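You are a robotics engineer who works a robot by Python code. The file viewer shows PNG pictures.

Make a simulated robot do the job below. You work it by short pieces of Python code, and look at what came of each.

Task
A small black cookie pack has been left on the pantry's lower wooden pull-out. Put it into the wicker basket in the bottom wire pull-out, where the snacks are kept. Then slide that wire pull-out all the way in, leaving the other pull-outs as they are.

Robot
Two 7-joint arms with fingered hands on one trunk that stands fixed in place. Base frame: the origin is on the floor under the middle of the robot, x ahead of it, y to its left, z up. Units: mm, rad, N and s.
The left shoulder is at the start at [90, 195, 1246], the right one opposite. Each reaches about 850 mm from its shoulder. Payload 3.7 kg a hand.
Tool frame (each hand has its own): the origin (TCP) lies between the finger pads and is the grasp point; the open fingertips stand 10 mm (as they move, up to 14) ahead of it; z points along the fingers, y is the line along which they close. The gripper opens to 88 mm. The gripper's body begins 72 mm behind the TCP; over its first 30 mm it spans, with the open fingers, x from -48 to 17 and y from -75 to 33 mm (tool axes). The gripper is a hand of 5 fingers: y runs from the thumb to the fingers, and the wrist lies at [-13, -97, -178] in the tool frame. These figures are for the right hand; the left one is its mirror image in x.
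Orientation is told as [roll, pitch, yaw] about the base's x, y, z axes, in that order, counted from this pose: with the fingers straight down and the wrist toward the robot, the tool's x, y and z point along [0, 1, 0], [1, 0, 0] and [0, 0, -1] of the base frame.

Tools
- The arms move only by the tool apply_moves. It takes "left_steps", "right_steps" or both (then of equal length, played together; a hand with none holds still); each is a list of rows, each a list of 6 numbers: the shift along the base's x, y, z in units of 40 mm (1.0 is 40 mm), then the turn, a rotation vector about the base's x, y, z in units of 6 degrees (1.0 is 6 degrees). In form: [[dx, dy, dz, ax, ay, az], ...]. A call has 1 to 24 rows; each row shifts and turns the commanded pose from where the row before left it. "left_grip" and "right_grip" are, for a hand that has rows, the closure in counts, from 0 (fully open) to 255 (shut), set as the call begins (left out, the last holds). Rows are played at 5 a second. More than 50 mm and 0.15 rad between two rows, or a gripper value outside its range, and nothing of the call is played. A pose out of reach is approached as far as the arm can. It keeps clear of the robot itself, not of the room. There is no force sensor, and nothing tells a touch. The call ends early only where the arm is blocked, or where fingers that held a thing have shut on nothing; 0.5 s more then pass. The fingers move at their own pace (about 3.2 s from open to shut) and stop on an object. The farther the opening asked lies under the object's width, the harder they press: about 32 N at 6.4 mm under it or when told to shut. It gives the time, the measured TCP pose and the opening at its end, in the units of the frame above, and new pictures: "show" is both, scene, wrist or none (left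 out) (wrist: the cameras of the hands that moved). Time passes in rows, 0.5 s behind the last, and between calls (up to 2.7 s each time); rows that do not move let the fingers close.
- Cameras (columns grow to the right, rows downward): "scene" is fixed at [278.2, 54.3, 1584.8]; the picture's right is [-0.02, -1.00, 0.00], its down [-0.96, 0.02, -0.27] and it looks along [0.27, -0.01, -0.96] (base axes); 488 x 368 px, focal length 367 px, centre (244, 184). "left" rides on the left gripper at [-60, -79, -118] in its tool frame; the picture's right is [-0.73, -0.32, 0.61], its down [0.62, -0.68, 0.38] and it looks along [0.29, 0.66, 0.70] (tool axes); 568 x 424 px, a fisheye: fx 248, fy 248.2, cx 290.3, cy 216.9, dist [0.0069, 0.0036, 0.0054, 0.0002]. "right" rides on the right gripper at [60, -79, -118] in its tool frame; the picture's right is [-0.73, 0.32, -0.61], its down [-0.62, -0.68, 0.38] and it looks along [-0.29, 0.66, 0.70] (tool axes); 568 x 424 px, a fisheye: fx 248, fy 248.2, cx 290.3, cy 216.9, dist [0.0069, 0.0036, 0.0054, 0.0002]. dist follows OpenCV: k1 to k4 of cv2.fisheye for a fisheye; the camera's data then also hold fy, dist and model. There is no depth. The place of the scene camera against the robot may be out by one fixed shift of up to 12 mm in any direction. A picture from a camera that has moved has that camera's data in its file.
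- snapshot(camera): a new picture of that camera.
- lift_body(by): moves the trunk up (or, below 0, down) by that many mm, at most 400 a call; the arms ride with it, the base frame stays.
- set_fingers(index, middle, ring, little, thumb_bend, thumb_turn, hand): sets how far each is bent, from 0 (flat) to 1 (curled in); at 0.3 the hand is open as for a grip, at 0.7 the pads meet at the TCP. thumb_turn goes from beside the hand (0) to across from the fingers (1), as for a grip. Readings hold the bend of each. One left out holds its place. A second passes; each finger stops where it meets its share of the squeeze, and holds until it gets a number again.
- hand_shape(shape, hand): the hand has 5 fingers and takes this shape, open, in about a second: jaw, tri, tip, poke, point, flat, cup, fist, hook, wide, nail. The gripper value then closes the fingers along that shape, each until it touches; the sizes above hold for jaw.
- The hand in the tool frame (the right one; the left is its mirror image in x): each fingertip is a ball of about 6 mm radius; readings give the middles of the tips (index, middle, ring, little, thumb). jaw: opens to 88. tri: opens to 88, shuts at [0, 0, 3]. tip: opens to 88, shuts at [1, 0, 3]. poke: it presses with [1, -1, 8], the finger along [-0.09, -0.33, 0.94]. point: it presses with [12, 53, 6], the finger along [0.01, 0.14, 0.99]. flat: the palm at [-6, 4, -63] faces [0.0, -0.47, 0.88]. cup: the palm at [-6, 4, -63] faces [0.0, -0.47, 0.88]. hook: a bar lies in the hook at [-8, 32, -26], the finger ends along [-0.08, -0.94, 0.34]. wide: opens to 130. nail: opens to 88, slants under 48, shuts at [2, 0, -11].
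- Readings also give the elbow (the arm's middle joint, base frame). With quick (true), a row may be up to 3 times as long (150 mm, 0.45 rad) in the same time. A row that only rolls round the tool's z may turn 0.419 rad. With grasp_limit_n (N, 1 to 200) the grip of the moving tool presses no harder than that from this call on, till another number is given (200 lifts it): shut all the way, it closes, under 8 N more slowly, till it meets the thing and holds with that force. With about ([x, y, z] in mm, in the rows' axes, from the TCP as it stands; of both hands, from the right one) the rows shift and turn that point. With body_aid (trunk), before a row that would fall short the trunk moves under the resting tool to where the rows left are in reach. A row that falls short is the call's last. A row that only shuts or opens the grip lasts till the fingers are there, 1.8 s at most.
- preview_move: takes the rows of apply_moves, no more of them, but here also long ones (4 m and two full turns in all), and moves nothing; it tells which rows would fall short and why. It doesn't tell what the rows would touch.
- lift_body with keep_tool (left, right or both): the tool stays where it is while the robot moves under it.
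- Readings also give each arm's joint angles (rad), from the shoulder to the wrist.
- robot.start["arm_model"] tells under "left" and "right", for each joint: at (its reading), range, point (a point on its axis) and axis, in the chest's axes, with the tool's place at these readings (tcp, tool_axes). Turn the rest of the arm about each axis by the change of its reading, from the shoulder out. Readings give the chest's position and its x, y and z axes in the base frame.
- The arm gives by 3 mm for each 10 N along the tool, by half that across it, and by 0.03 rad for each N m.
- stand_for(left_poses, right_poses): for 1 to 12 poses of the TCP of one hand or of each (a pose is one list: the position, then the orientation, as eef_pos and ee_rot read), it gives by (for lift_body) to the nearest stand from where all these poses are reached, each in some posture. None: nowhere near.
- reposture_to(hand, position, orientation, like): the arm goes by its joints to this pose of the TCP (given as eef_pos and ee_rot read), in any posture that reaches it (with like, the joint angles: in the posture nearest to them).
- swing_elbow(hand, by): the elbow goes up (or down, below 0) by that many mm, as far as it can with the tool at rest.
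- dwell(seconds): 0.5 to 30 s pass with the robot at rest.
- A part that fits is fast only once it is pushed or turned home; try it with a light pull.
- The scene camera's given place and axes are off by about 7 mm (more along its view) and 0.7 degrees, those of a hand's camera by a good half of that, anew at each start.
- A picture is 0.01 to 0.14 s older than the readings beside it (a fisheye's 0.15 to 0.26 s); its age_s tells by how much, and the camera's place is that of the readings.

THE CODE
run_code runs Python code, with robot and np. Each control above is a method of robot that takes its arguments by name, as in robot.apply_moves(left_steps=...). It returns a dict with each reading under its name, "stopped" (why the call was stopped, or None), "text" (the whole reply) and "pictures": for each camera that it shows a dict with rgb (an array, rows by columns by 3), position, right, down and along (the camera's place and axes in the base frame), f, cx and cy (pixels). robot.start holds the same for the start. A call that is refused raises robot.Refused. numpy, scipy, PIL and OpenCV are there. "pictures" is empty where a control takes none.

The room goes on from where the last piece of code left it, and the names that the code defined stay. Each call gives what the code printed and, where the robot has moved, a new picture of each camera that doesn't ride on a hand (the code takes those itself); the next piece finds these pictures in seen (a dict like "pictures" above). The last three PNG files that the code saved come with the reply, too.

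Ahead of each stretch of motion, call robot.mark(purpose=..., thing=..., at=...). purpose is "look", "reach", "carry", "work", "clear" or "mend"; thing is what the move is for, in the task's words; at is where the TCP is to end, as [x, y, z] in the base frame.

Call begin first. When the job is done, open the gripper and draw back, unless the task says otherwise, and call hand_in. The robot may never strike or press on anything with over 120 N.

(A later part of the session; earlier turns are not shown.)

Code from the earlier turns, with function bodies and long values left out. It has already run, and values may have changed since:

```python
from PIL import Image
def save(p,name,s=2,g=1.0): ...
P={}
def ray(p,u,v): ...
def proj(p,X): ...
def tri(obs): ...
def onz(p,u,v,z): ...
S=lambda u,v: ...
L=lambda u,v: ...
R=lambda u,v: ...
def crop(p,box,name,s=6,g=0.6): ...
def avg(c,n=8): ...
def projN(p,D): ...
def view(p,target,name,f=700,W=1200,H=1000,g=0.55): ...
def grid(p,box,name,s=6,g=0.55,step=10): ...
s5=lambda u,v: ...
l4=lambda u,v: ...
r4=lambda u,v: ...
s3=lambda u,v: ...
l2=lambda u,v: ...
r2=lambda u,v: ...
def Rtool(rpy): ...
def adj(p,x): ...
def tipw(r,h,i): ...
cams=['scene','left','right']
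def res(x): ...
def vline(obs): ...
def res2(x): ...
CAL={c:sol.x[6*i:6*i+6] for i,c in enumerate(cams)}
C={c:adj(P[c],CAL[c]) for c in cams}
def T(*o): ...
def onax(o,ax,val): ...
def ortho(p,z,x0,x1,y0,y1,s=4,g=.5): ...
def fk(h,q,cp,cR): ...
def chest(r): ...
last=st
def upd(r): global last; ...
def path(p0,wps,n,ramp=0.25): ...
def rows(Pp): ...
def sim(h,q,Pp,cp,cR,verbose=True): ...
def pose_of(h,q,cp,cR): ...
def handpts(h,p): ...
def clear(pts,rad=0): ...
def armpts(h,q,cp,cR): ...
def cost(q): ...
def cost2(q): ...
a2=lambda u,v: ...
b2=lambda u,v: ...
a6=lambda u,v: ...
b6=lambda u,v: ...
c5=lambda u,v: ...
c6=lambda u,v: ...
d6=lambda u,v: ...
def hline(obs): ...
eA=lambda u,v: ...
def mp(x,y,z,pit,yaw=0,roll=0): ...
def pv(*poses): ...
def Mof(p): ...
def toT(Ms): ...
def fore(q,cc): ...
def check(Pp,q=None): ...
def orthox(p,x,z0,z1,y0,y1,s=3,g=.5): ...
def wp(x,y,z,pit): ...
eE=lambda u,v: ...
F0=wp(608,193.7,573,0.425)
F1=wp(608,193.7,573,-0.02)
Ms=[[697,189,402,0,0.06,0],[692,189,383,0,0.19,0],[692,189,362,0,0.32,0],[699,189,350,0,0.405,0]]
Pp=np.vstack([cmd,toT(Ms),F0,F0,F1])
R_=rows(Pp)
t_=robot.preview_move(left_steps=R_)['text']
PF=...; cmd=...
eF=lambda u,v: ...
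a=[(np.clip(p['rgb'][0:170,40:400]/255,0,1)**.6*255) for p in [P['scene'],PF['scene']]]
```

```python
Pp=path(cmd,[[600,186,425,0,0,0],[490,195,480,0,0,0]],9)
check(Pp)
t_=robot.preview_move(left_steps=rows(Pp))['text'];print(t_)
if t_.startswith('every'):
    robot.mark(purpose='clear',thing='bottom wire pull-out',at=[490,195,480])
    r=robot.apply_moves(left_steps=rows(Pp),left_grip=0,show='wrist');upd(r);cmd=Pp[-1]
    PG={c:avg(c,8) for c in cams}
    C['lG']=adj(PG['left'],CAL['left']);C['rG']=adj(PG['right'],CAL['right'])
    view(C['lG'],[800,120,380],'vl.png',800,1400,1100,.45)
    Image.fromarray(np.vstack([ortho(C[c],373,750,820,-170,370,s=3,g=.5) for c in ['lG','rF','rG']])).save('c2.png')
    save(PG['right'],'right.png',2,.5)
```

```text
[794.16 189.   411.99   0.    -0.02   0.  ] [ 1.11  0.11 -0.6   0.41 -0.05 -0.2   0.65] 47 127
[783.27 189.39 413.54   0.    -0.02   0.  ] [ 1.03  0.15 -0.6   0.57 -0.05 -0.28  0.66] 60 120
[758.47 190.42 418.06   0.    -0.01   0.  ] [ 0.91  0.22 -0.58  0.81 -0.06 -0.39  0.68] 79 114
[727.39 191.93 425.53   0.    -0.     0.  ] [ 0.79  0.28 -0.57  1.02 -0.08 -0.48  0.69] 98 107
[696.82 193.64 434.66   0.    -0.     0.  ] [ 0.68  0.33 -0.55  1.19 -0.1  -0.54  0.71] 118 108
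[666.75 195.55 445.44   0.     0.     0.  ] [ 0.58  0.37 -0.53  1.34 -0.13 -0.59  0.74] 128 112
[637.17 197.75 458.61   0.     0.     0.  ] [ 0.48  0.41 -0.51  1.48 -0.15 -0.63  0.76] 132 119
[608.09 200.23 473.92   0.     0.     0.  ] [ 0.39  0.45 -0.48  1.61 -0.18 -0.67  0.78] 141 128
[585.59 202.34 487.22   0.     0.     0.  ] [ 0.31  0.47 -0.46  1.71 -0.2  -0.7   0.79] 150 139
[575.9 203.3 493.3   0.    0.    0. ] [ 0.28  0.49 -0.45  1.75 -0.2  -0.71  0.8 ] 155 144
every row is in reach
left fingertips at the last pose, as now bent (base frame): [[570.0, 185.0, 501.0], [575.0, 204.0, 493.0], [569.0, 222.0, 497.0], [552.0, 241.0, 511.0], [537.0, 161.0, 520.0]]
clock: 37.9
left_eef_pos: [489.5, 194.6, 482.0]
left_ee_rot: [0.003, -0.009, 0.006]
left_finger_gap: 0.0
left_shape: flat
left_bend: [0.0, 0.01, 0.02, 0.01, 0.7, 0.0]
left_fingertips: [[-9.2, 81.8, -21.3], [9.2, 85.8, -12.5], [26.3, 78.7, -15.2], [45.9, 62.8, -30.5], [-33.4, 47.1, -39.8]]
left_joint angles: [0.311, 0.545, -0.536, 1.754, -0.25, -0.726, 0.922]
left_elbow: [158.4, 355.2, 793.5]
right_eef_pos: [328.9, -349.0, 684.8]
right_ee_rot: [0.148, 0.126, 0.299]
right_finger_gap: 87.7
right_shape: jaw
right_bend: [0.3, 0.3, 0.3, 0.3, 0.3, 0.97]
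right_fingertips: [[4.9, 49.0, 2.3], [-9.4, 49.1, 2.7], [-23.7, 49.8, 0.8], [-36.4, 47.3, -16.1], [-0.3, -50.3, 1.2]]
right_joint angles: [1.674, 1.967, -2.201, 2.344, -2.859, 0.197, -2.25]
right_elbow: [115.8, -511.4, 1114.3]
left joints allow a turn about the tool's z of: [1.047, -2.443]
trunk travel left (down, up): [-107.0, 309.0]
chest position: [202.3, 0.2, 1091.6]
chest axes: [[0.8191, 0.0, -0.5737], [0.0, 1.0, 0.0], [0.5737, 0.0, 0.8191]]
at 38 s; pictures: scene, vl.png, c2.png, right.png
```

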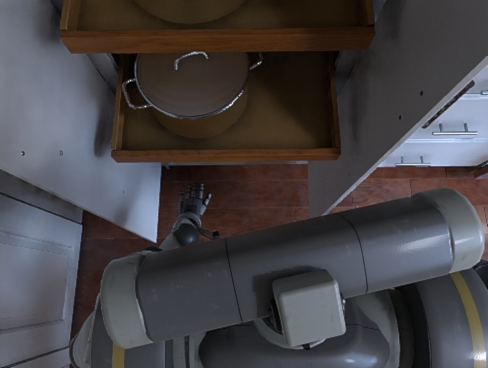

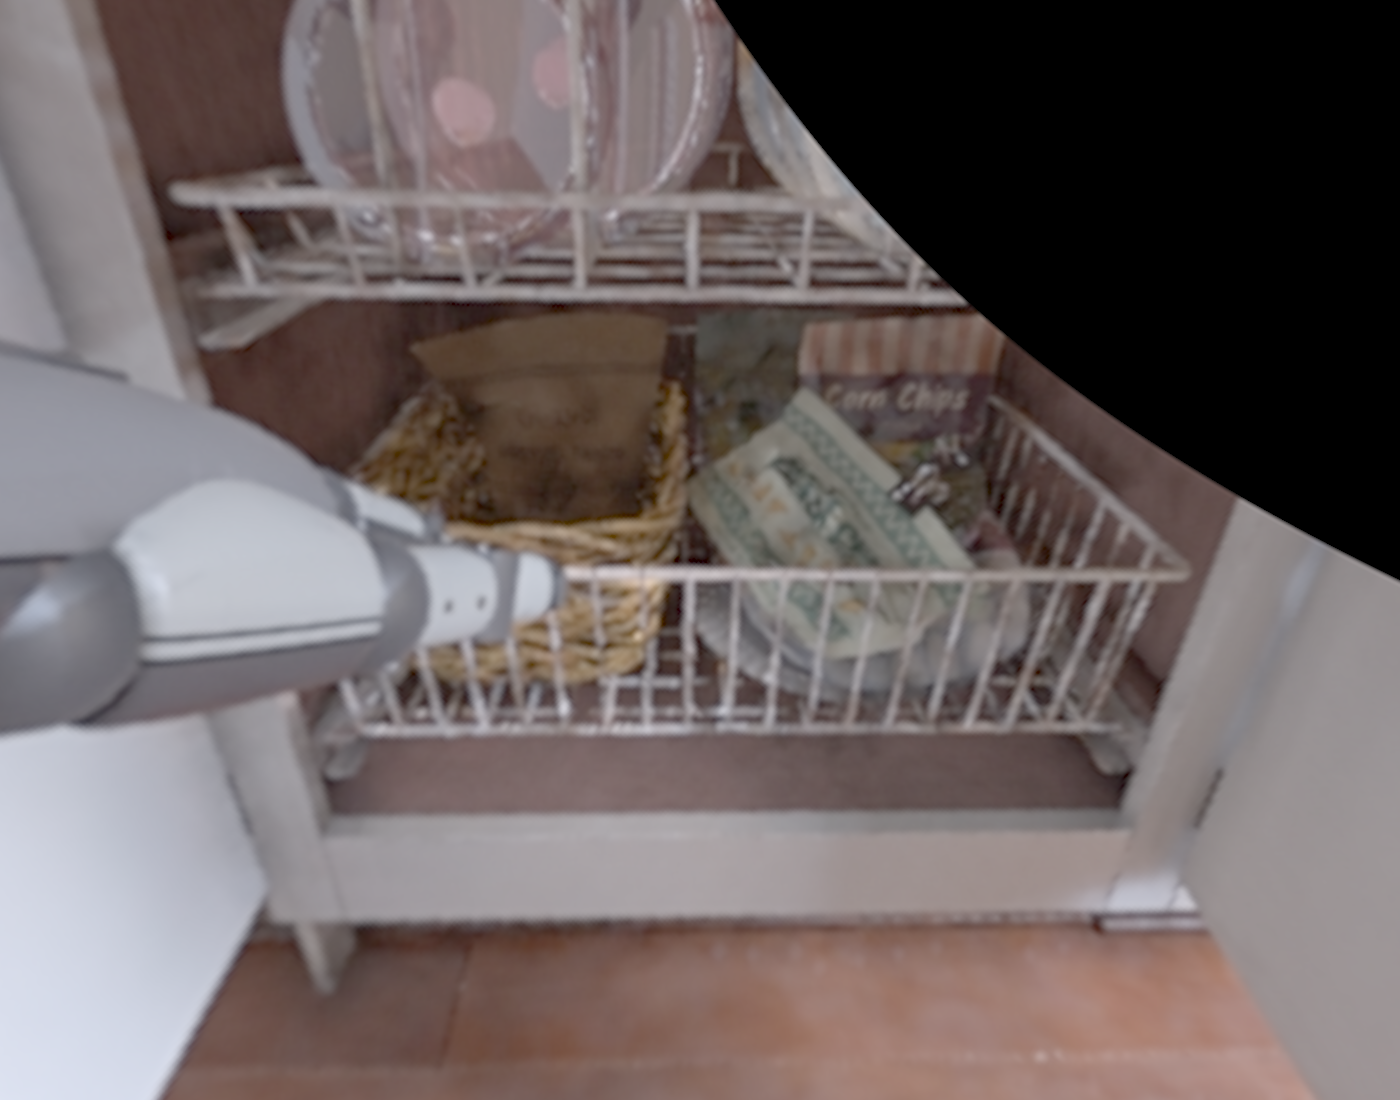

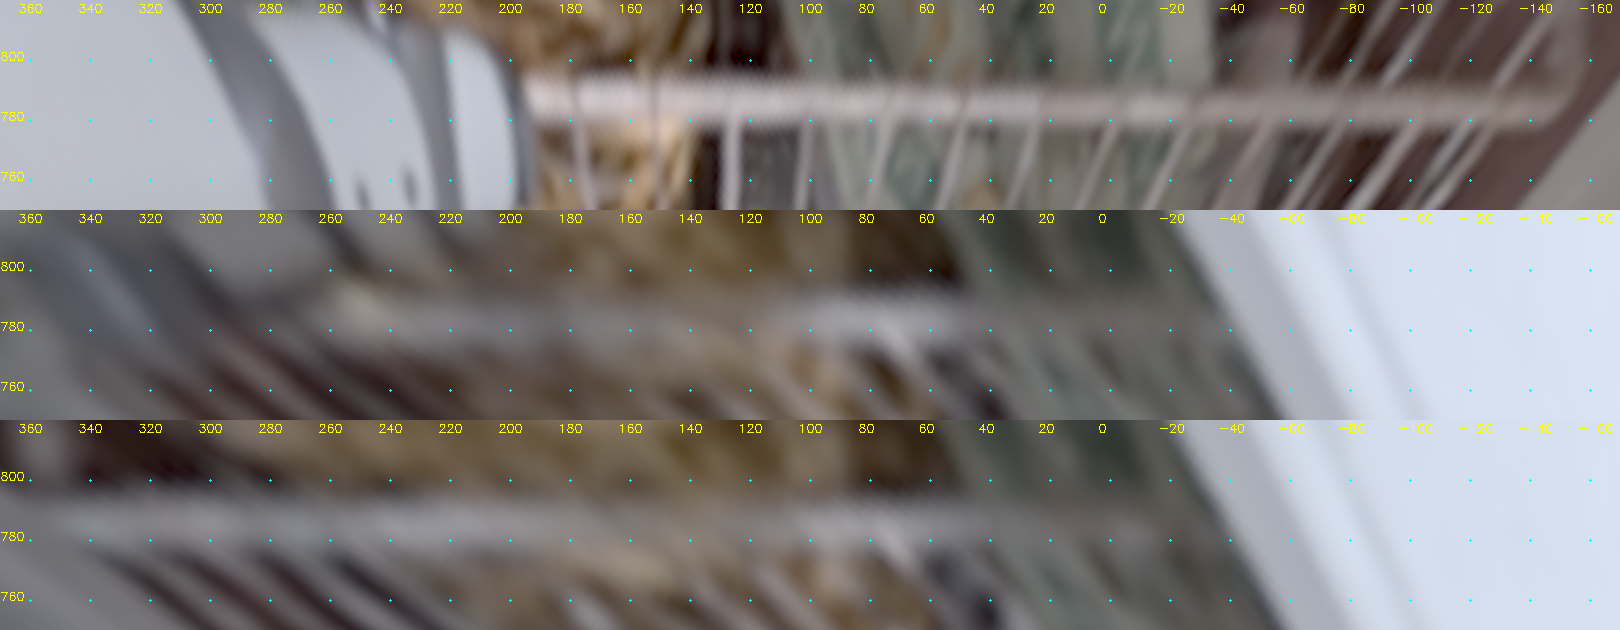

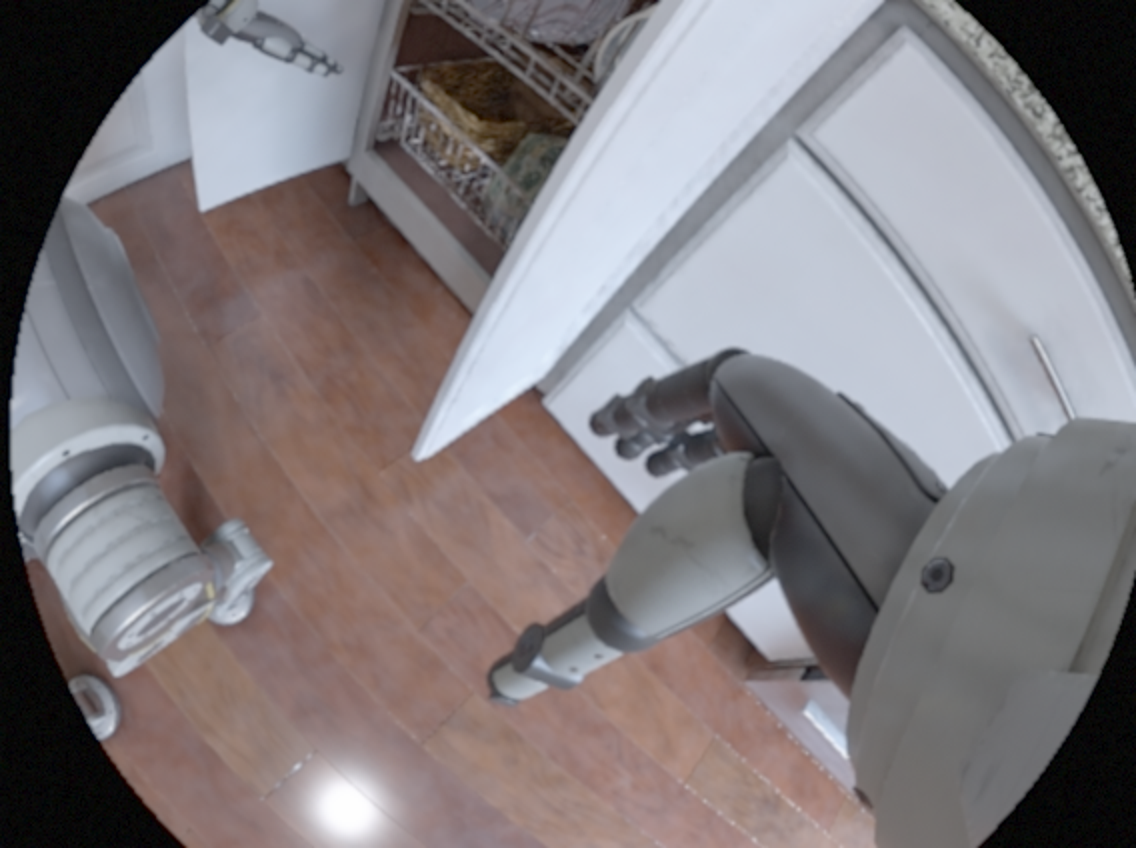

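```python
r=robot.hand_shape(shape='jaw',hand='left');print(r['left_finger_gap'],r['left_eef_pos'],r['stopped'])
p=adj(avg('left',5),CAL['left']);view(p,[800,120,380],'vl.png',700,1200,950,.45);
```

```text
81.7 [490.7, 195.1, 479.8] None
at 39 s; pictures: scene, vl.png
```

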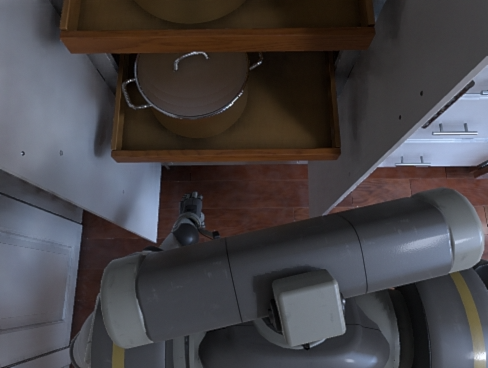

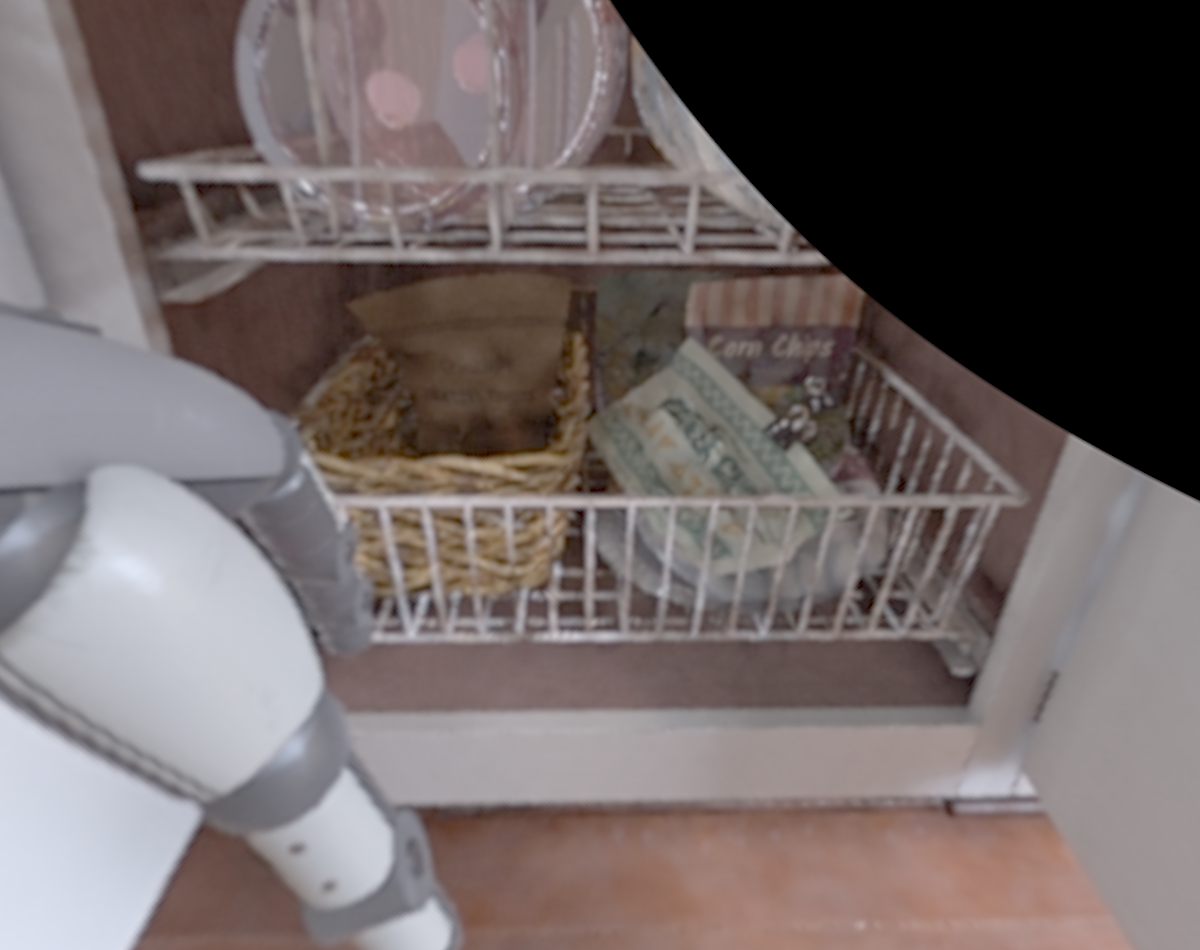

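Request:
hand_in()

```text
Handed in.
```

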